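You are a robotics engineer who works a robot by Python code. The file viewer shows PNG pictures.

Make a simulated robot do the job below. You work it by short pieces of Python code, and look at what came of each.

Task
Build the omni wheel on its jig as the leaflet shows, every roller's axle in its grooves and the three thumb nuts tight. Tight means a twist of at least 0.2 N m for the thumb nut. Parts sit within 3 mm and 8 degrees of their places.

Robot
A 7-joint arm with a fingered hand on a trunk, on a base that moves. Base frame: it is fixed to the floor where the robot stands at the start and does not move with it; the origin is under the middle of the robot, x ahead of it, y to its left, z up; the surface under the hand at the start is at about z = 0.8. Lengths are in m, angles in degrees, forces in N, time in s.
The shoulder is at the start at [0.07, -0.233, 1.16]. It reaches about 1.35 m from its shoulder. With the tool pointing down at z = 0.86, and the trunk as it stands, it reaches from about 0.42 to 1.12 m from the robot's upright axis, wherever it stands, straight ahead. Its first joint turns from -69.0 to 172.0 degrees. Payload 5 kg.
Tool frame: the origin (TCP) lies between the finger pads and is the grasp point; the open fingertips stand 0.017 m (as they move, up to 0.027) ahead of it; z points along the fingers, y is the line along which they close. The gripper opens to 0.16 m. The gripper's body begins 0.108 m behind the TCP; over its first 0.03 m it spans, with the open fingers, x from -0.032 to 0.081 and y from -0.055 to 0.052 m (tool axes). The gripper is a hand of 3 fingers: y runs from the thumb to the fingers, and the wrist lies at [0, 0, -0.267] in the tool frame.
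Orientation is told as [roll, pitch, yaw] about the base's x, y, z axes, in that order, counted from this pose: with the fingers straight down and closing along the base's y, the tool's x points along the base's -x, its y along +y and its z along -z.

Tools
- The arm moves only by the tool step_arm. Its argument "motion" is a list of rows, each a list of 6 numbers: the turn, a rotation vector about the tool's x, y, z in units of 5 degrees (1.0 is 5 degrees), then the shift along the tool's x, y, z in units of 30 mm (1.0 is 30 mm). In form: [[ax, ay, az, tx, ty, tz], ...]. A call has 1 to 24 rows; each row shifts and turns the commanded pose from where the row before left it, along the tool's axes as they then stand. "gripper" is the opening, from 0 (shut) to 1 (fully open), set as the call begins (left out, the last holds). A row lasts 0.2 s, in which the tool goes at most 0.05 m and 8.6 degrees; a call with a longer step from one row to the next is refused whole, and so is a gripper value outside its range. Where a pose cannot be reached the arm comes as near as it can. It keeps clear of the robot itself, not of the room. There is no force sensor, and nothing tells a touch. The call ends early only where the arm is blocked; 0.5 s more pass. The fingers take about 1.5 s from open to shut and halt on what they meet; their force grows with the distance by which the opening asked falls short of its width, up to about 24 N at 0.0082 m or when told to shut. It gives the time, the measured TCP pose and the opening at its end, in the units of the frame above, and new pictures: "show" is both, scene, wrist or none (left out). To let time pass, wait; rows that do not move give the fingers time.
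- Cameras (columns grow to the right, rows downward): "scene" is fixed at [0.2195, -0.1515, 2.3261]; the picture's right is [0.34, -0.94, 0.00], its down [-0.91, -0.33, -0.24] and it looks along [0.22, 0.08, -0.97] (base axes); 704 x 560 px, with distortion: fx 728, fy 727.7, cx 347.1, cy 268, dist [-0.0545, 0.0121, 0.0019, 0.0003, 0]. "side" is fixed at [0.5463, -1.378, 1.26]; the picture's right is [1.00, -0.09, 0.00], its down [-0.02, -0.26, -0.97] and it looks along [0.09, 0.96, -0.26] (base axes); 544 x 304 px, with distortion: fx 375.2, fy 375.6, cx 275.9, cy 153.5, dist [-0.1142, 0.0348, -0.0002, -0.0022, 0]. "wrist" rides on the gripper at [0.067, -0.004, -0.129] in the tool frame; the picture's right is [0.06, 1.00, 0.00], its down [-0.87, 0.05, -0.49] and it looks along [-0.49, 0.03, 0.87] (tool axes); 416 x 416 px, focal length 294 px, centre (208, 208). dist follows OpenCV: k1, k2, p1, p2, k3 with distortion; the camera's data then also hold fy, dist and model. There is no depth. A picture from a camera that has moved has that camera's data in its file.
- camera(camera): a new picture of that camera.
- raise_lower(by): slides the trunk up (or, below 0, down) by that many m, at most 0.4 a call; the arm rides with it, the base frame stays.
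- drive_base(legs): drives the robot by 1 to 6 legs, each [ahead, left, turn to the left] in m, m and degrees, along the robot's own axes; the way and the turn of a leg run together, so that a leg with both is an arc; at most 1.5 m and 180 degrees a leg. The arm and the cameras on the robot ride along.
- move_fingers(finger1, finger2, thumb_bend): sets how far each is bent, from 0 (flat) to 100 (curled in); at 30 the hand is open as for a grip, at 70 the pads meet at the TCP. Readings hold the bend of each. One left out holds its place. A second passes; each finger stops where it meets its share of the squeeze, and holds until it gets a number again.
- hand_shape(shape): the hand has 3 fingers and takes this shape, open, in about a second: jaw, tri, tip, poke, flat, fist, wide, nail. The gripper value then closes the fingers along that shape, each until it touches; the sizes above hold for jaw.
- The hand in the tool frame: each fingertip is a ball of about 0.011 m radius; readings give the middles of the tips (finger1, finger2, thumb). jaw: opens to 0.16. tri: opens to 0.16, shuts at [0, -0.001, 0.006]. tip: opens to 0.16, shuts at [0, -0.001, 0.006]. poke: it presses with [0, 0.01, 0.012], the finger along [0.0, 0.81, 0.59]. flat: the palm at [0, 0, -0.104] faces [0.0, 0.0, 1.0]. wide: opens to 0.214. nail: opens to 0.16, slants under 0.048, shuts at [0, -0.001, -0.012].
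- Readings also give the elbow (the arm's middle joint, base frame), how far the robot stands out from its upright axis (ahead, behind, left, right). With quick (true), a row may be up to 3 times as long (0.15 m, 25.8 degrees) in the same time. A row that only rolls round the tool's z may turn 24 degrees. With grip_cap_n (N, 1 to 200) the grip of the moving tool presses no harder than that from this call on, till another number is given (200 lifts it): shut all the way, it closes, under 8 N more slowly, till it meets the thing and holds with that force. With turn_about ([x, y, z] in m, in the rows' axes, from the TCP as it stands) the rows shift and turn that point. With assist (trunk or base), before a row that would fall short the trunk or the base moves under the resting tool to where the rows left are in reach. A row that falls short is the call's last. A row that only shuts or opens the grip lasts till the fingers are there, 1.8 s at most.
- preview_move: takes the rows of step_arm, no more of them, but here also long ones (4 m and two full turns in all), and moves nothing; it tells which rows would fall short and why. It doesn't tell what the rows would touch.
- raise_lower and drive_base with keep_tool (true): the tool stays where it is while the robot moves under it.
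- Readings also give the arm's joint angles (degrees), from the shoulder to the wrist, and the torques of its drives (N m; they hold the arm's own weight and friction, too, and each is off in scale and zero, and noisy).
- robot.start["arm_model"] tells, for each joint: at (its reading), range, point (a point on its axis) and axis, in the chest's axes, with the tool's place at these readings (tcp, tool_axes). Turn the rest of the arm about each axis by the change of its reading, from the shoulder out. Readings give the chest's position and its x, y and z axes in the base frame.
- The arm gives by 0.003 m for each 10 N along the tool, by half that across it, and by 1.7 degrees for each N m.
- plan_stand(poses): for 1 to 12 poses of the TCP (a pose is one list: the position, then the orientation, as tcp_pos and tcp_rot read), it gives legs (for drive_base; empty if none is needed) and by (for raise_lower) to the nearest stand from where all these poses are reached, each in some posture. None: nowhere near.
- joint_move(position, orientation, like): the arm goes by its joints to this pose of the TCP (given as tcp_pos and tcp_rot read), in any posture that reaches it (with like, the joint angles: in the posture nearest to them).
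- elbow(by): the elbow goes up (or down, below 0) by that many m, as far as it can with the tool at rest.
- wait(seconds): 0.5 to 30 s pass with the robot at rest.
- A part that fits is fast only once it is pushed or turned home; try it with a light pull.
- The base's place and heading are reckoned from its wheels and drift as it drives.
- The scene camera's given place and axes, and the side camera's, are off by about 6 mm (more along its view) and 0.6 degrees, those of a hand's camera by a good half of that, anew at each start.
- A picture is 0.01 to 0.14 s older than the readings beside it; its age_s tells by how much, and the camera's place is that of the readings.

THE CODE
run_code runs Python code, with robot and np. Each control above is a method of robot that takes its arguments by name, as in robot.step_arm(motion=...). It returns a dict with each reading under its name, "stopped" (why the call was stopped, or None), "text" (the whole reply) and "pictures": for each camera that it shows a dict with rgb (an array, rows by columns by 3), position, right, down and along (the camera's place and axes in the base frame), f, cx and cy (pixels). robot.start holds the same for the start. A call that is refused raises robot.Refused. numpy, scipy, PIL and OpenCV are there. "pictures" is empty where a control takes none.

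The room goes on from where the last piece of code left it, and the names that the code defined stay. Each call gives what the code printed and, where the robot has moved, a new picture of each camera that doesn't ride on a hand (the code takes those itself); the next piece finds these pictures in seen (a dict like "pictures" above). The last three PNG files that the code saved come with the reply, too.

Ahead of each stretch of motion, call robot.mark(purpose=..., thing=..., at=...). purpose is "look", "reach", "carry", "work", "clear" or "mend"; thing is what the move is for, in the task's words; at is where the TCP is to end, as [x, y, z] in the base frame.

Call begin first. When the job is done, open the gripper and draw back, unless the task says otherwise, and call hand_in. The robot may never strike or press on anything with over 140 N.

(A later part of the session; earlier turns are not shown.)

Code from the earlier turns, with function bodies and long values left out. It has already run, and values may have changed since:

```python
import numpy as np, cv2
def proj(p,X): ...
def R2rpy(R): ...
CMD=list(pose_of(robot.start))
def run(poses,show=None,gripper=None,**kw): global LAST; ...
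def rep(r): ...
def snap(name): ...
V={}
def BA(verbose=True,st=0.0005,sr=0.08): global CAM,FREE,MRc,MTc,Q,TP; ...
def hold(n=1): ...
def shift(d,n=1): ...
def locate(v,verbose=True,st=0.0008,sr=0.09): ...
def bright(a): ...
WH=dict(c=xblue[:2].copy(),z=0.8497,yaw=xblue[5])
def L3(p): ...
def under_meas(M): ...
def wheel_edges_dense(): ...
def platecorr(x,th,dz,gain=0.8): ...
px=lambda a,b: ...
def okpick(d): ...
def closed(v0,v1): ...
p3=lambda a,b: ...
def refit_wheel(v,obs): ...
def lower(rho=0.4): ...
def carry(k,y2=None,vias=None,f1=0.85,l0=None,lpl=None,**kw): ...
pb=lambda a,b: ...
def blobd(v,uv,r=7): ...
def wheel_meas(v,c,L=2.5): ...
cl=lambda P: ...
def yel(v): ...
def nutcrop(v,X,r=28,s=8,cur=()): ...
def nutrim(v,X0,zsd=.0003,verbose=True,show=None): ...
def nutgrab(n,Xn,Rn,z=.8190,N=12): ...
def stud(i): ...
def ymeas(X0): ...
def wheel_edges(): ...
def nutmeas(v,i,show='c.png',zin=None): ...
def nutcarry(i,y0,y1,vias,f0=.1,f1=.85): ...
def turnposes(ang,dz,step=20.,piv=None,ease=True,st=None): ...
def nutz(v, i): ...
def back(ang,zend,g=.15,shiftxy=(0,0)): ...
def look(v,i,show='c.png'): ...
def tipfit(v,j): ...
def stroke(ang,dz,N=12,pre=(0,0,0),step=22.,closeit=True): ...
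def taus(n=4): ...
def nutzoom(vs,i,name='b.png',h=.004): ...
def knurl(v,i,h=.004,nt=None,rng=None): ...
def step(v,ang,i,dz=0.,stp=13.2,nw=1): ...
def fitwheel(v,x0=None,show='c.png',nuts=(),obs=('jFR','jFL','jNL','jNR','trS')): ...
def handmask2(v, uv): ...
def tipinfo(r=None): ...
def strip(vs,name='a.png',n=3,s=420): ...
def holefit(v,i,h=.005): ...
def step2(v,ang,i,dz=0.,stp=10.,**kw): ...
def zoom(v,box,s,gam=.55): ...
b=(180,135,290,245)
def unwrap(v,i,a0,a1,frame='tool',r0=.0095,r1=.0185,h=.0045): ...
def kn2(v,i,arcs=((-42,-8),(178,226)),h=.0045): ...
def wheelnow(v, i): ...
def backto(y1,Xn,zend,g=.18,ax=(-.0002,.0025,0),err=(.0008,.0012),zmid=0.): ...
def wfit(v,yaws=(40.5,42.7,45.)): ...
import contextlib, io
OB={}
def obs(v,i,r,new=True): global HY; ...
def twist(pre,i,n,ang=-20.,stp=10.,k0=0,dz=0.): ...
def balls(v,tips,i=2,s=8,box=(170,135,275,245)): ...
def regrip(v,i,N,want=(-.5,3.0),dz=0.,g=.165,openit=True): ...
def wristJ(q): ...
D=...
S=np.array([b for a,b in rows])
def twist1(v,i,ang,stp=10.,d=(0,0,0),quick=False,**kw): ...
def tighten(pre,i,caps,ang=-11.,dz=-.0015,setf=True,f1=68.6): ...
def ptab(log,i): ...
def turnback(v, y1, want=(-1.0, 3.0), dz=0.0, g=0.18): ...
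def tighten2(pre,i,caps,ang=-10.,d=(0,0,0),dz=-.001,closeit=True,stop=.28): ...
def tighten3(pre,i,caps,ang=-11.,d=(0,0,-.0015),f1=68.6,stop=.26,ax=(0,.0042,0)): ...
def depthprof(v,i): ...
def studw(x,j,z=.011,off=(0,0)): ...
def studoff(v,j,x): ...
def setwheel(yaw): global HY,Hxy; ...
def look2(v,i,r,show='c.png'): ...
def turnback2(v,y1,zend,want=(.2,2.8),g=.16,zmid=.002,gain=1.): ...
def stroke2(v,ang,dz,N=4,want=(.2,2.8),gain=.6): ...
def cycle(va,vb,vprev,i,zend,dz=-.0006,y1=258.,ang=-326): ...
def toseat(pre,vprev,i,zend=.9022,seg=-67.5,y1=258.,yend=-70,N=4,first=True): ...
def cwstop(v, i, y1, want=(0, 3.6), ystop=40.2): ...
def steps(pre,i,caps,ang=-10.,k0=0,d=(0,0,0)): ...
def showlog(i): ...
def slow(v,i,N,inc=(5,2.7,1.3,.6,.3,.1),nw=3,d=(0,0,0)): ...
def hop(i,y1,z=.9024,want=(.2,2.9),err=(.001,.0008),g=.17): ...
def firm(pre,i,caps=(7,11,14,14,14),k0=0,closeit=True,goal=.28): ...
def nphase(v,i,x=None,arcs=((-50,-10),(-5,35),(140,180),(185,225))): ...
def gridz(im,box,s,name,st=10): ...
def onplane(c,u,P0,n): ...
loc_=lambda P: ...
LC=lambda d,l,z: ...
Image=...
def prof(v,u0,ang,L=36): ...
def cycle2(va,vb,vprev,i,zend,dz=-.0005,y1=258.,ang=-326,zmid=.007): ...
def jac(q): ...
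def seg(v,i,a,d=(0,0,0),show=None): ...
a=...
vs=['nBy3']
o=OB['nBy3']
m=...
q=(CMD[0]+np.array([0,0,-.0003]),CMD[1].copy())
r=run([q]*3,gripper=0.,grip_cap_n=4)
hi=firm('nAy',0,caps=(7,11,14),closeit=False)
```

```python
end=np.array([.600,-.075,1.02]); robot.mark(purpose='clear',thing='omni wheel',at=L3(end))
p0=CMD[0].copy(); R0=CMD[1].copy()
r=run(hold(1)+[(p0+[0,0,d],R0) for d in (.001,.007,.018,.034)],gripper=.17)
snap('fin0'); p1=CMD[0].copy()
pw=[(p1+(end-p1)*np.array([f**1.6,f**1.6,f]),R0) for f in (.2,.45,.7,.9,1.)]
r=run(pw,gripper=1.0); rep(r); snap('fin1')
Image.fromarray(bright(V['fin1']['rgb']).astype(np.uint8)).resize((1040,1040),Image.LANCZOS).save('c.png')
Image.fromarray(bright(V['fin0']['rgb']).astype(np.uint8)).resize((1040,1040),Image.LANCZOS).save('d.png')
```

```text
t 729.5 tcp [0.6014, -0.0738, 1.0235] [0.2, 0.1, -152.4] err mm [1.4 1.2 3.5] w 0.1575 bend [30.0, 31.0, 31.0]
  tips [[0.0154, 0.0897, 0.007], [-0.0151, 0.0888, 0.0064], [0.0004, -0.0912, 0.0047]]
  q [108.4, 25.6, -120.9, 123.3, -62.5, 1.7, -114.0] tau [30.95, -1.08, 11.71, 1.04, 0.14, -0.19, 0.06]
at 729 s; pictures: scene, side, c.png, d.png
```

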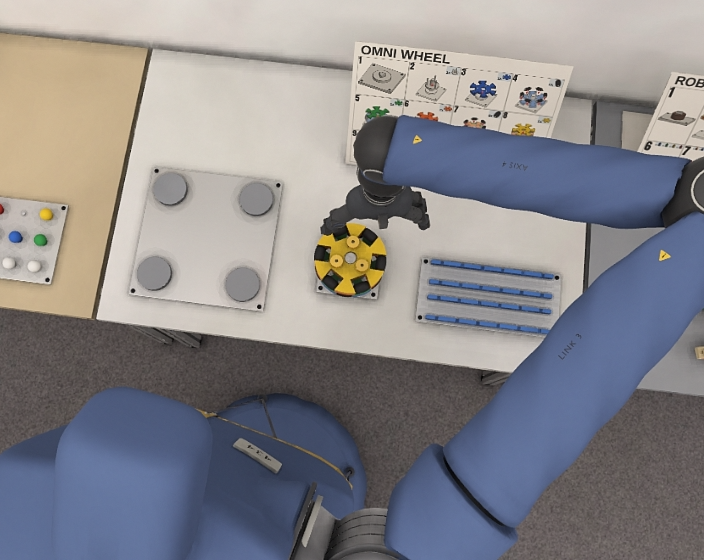

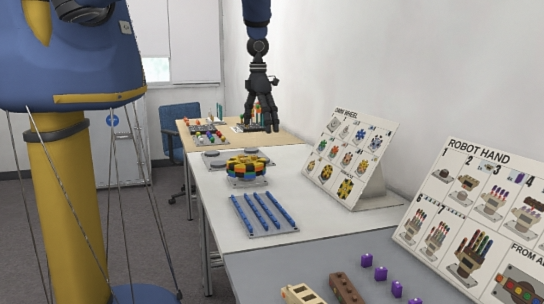

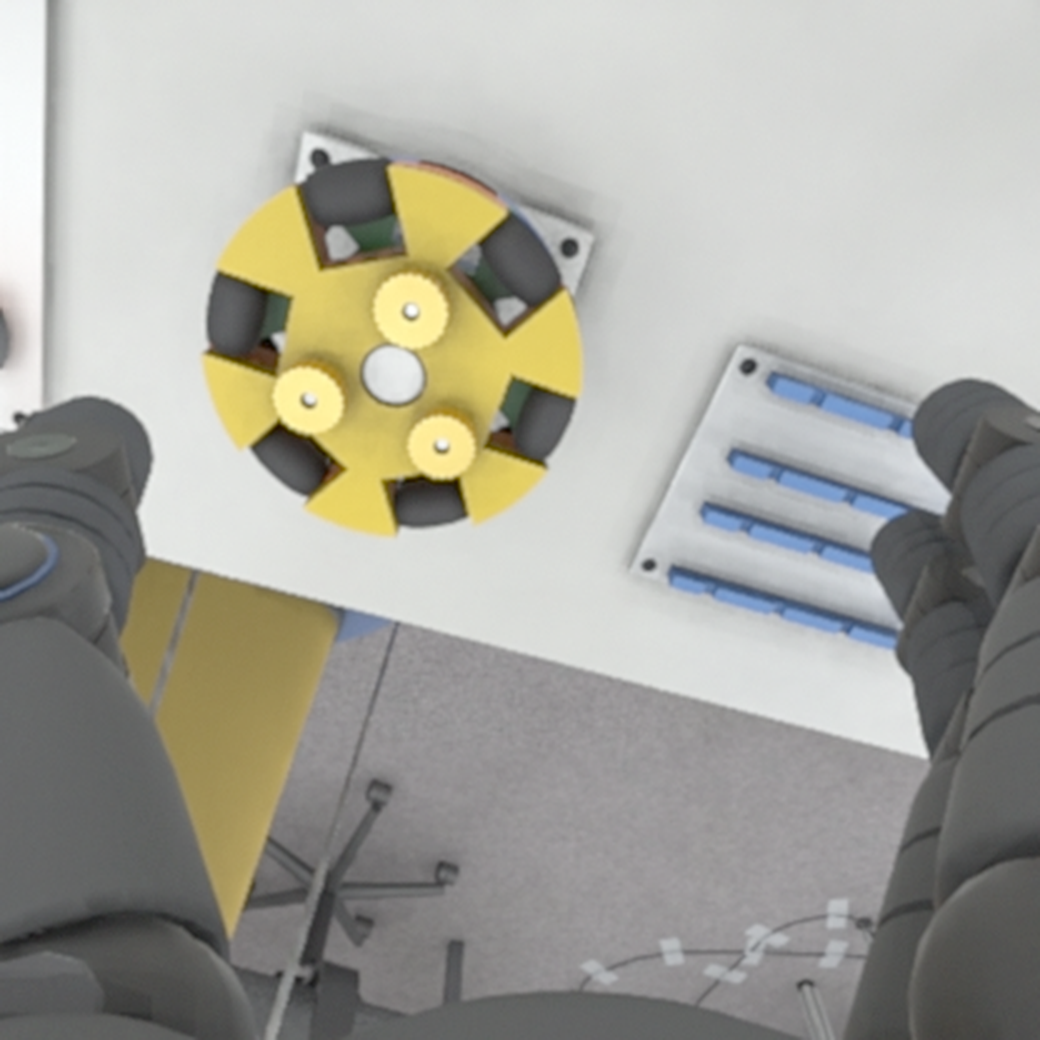

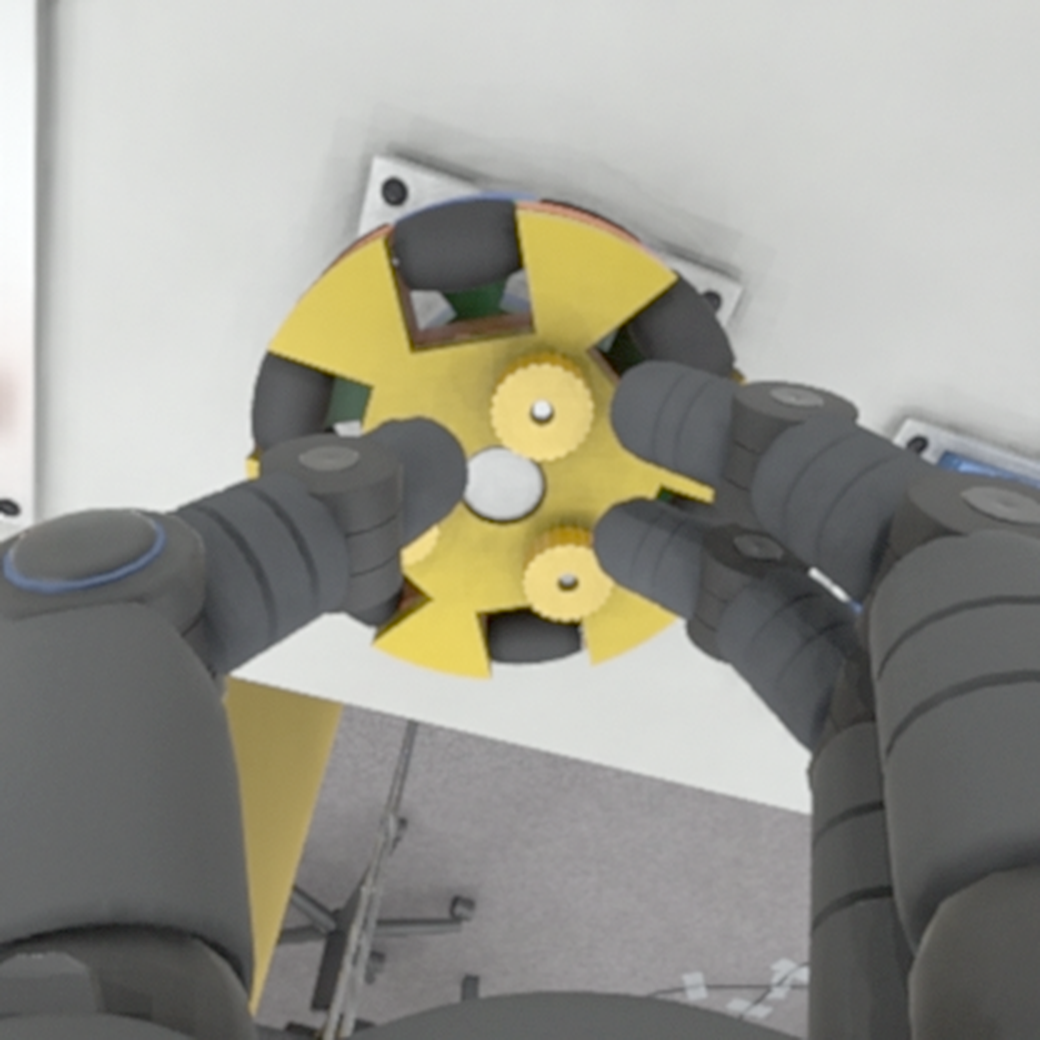

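```python
for v in ['fin0','fin1']:
    with contextlib.redirect_stdout(io.StringIO()): x=wfit(v)
    OB[v]=dict(x=x); print(v,x.round(4))
    for j,n in ((0,'A'),(2,'B'),(1,'C')):
        try: print('  ',n,[(float(a),float(b)) for a,b in nphase(v,j)])
        except Exception as ex: print(n,ex)
def avg(cam,n=5): return np.mean([robot.camera(camera=cam)['pictures'][cam]['rgb'].astype(float) for k in range(n)],0)
S=avg('scene'); D=avg('side'); S0=robot.start['pictures']['scene']['rgb']; D0=robot.start['pictures']['side']['rgb']
Image.fromarray(np.hstack([S0,S.astype(np.uint8)])).save('a.png')
a=Image.fromarray(D.astype(np.uint8)[140:200,210:285]).resize((75*11,60*11),Image.BICUBIC); b=Image.fromarray(S.astype(np.uint8)[212:308,302:398]).resize((660,660),Image.BICUBIC)
Image.fromarray(np.hstack([np.array(a),np.array(b)])).save('c.png')
Image.fromarray(np.vstack([D0,D.astype(np.uint8)])).resize((1088,1216),Image.BICUBIC).save('d.png')
```

```text
Traceback (most recent call last):
  File "code269", line 2, in <module>
    with contextlib.redirect_stdout(io.StringIO()): x=wfit(v)
                                                      ~~~~^^^
  File "code194", line 4, in wfit
    with contextlib.redirect_stdout(io.StringIO()) as f: x=fitwheel(v,np.r_[WH['c'],WH['z'],0,0,y],show=None,nuts=[stud(j) for j in NUTS_ON])
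                                                           ~~~~~~~~^^^^^^^^^^^^^^^^^^^^^^^^^^^^^^^^^^^^^^^^^^^^^^^^^^^^^^^^^^^^^^^^^^^^^^^^^^
  File "code173", line 6, in fitwheel
    X=P_@T(x).T+x[:3]; e,n,ok=measure_edges(c,X,N@T(x).T,ch,L,lambda col:((col[:,0]+col[:,1])/2-col[:,2]>45)&(col[:,0]>80)&(col[:,1]>.75*col[:,0]))
                              ~~~~~~~~~~~~~^^^^^^^^^^^^^^^^^^^^^^^^^^^^^^^^^^^^^^^^^^^^^^^^^^^^^^^^^^^^^^^^^^^^^^^^^^^^^^^^^^^^^^^^^^^^^^^^^^^^^^^^
  File "code37", line 25, in measure_edges
    e[ok],st[ok]=edge_along(chan,uv[ok],n[ok],L=L+.5,pol=-1,sig=.4); ok&=(st>thr)&(np.abs(((e-uv)*n).sum(1))<L)
    ~^^^^
ValueError: shape mismatch: value array of shape (0,) could not be broadcast to indexing result of shape (0,2)
at 729 s; pictures: none, as the robot has not moved
```

```python
print(WH)
for v in ['fin0','fin1']:
    locate(v); print(V[v]['rgb'][100,200],V[v]['rgb'].max(), proj(CAM[v],stud(0)))
```

```text
{'c': array([ 0.5533, -0.0424]), 'z': np.float64(0.8827229870133071), 'yaw': np.float64(40.488607692475696), 'col': 'yellow'}
fin0 n 0 maxres 0.0 tcp [ 0.5809 -0.0344  0.9394] [  0.02  -0.14 -76.36] vs cmd [-0.37 -1.    3.76]
[33 34 35] 255 [[212.0495 158.3818]]
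fin1 n 0 maxres 0.0 tcp [ 0.6004 -0.0745  1.0236] [  0.07  -0.07 -76.36] vs cmd [0.39 0.47 3.6 ]
[42 43 44] 255 [[195.6981 169.6679]]
at 729 s; pictures: none, as the robot has not moved
```

```python
R0=np.diag([-1.,1.,-1.]); print(R2rpy(CMD[1]))
for v in ['fin0','fin1']:
    try:
        locate(v)
        with contextlib.redirect_stdout(io.StringIO()): x=wfit(v)
        OB[v]=dict(x=x); print(v,x.round(4))
        for j,n in ((0,'A'),(2,'B'),(1,'C')): print('  ',n,[(float(a),float(b)) for a,b in nphase(v,j)])
    except Exception as ex: print(v,'ERR',ex)
def avg_(cam,n=5): return np.mean([robot.camera(camera=cam)['pictures'][cam]['rgb'].astype(float) for k in range(n)],0)
S_=avg_('scene'); D_=avg_('side'); S0_=robot.start['pictures']['scene']['rgb']; D0_=robot.start['pictures']['side']['rgb']
Image.fromarray(np.hstack([S0_,S_.astype(np.uint8)])).save('a.png')
a=Image.fromarray(D_.astype(np.uint8)[140:200,210:285]).resize((75*11,60*11),Image.BICUBIC); b=Image.fromarray(S_.astype(np.uint8)[212:308,302:398]).resize((660,660),Image.BICUBIC)
Image.fromarray(np.hstack([np.array(a),np.array(b)])).save('c.png')
Image.fromarray(np.vstack([D0_,D_.astype(np.uint8)])).resize((1088,1216),Image.BICUBIC).save('d.png')
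```

```text
[   0.    0. -152.]
fin0 n 0 maxres 0.0 tcp [ 0.5809 -0.0344  0.9394] [   0.22    0.   -152.36] vs cmd [-0.37 -1.    3.76]
fin0 [ 0.553  -0.042   0.8831  0.0996 -0.0768 40.6037]
   A [(12.4, 0.18), (14.2, 0.19), (13.7, 0.24), (13.0, 0.06)]
   B [(10.0, 0.18), (11.0, 0.13), (11.1, 0.18), (9.9, 0.11)]
   C [(12.4, 1.07), (12.2, 0.37), (11.3, 0.16), (11.4, 0.24)]
fin1 n 0 maxres 0.0 tcp [ 0.6004 -0.0745  1.0236] [   0.16    0.01 -152.36] vs cmd [0.39 0.47 3.6 ]
fin1 [ 0.5532 -0.0424  0.881   0.078   0.3781 40.6552]
   A [(12.4, 0.16), (12.7, 0.14), (14.7, 0.09), (14.3, 0.18)]
   B [(9.7, 0.09), (11.2, 0.08), (13.3, 0.07), (11.9, 0.05)]
   C [(2.3, 0.09), (2.9, 0.12), (6.6, 0.08), (3.5, 0.07)]
at 729 s; pictures: a.png, c.png, d.png
```

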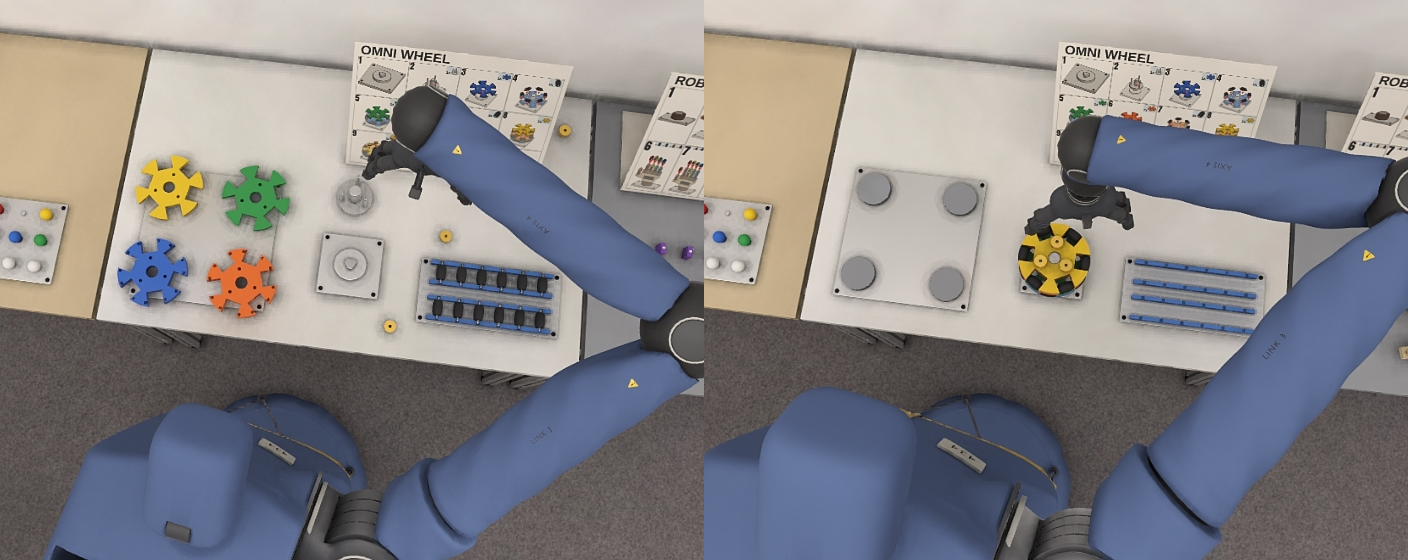

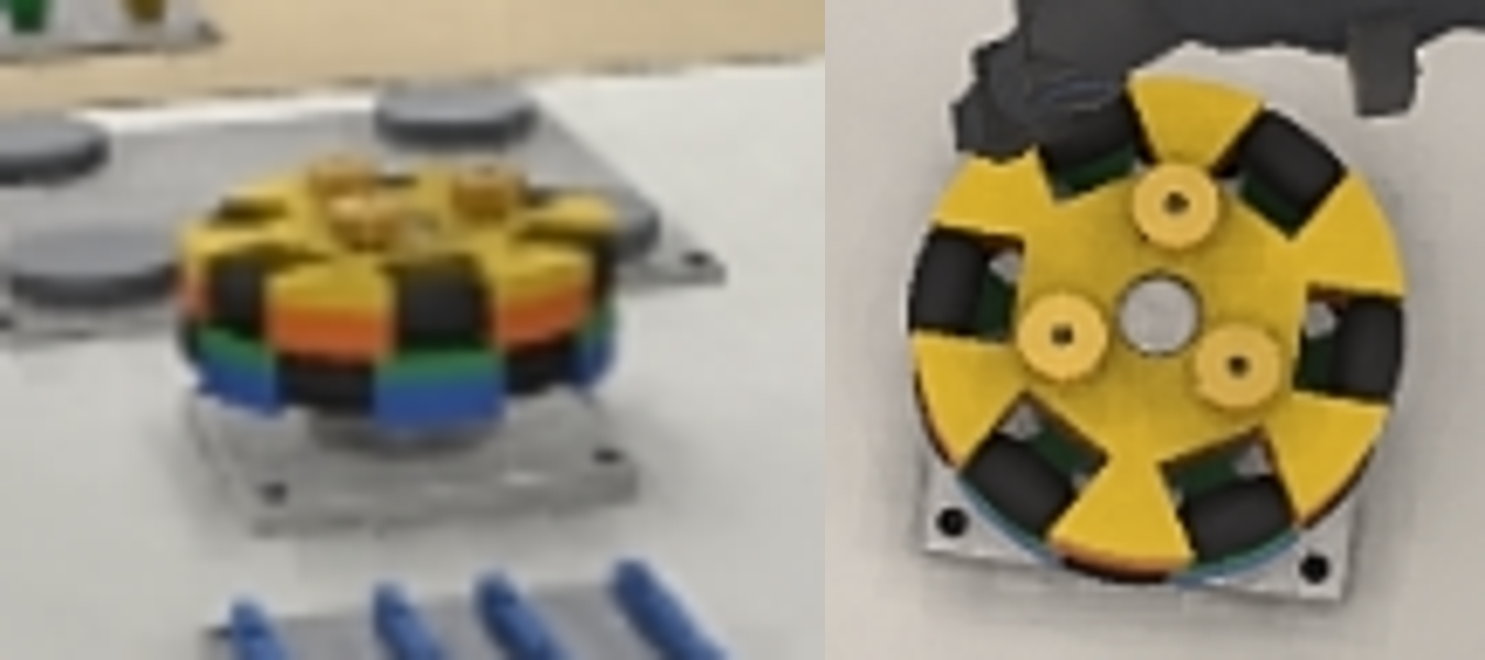

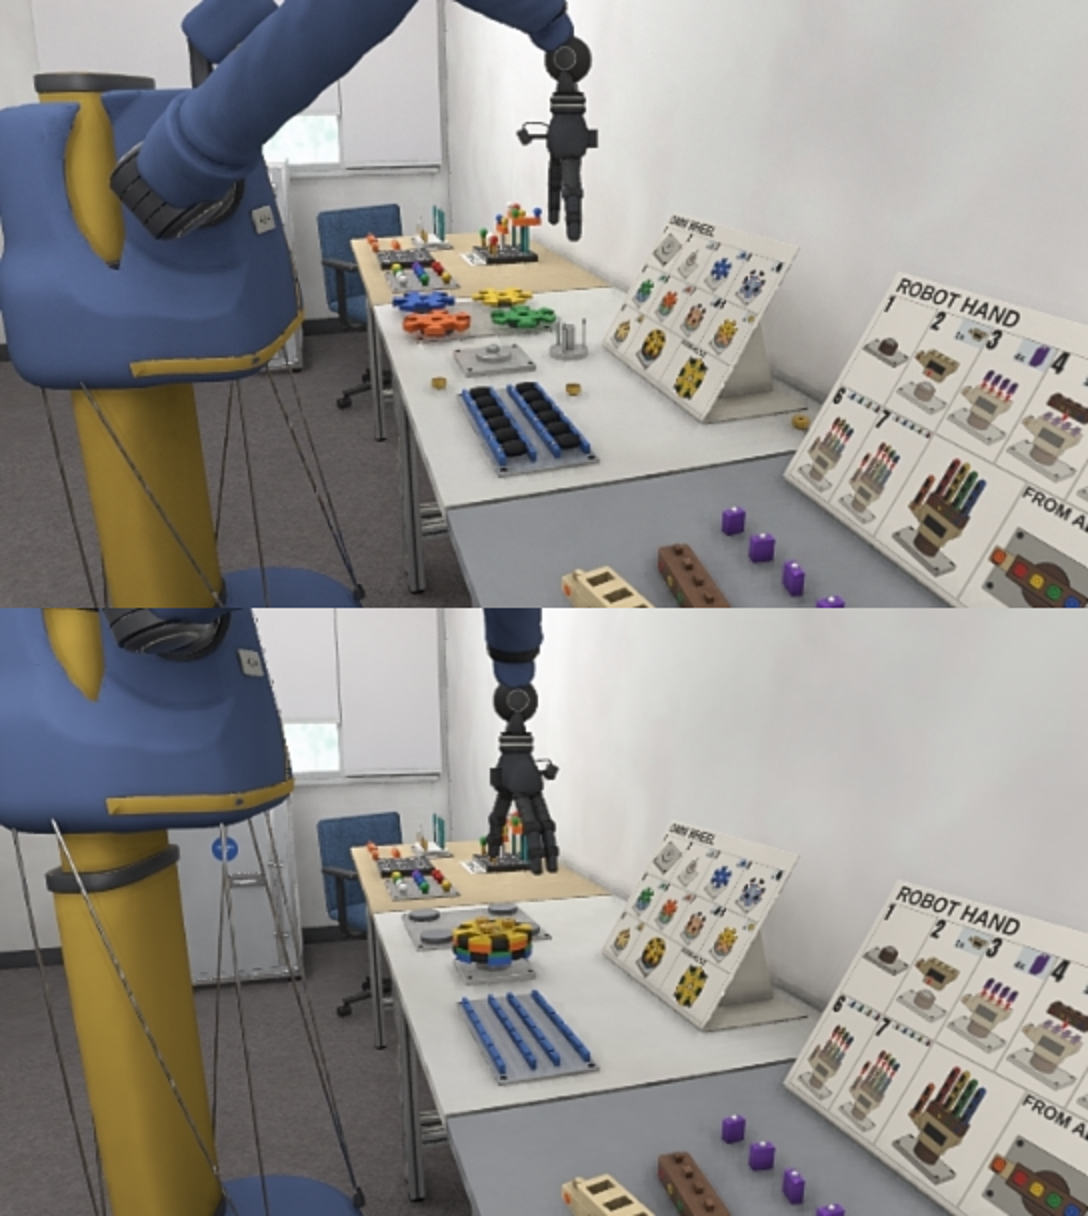

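Request:
hand_in()

```text
Handed in.
```

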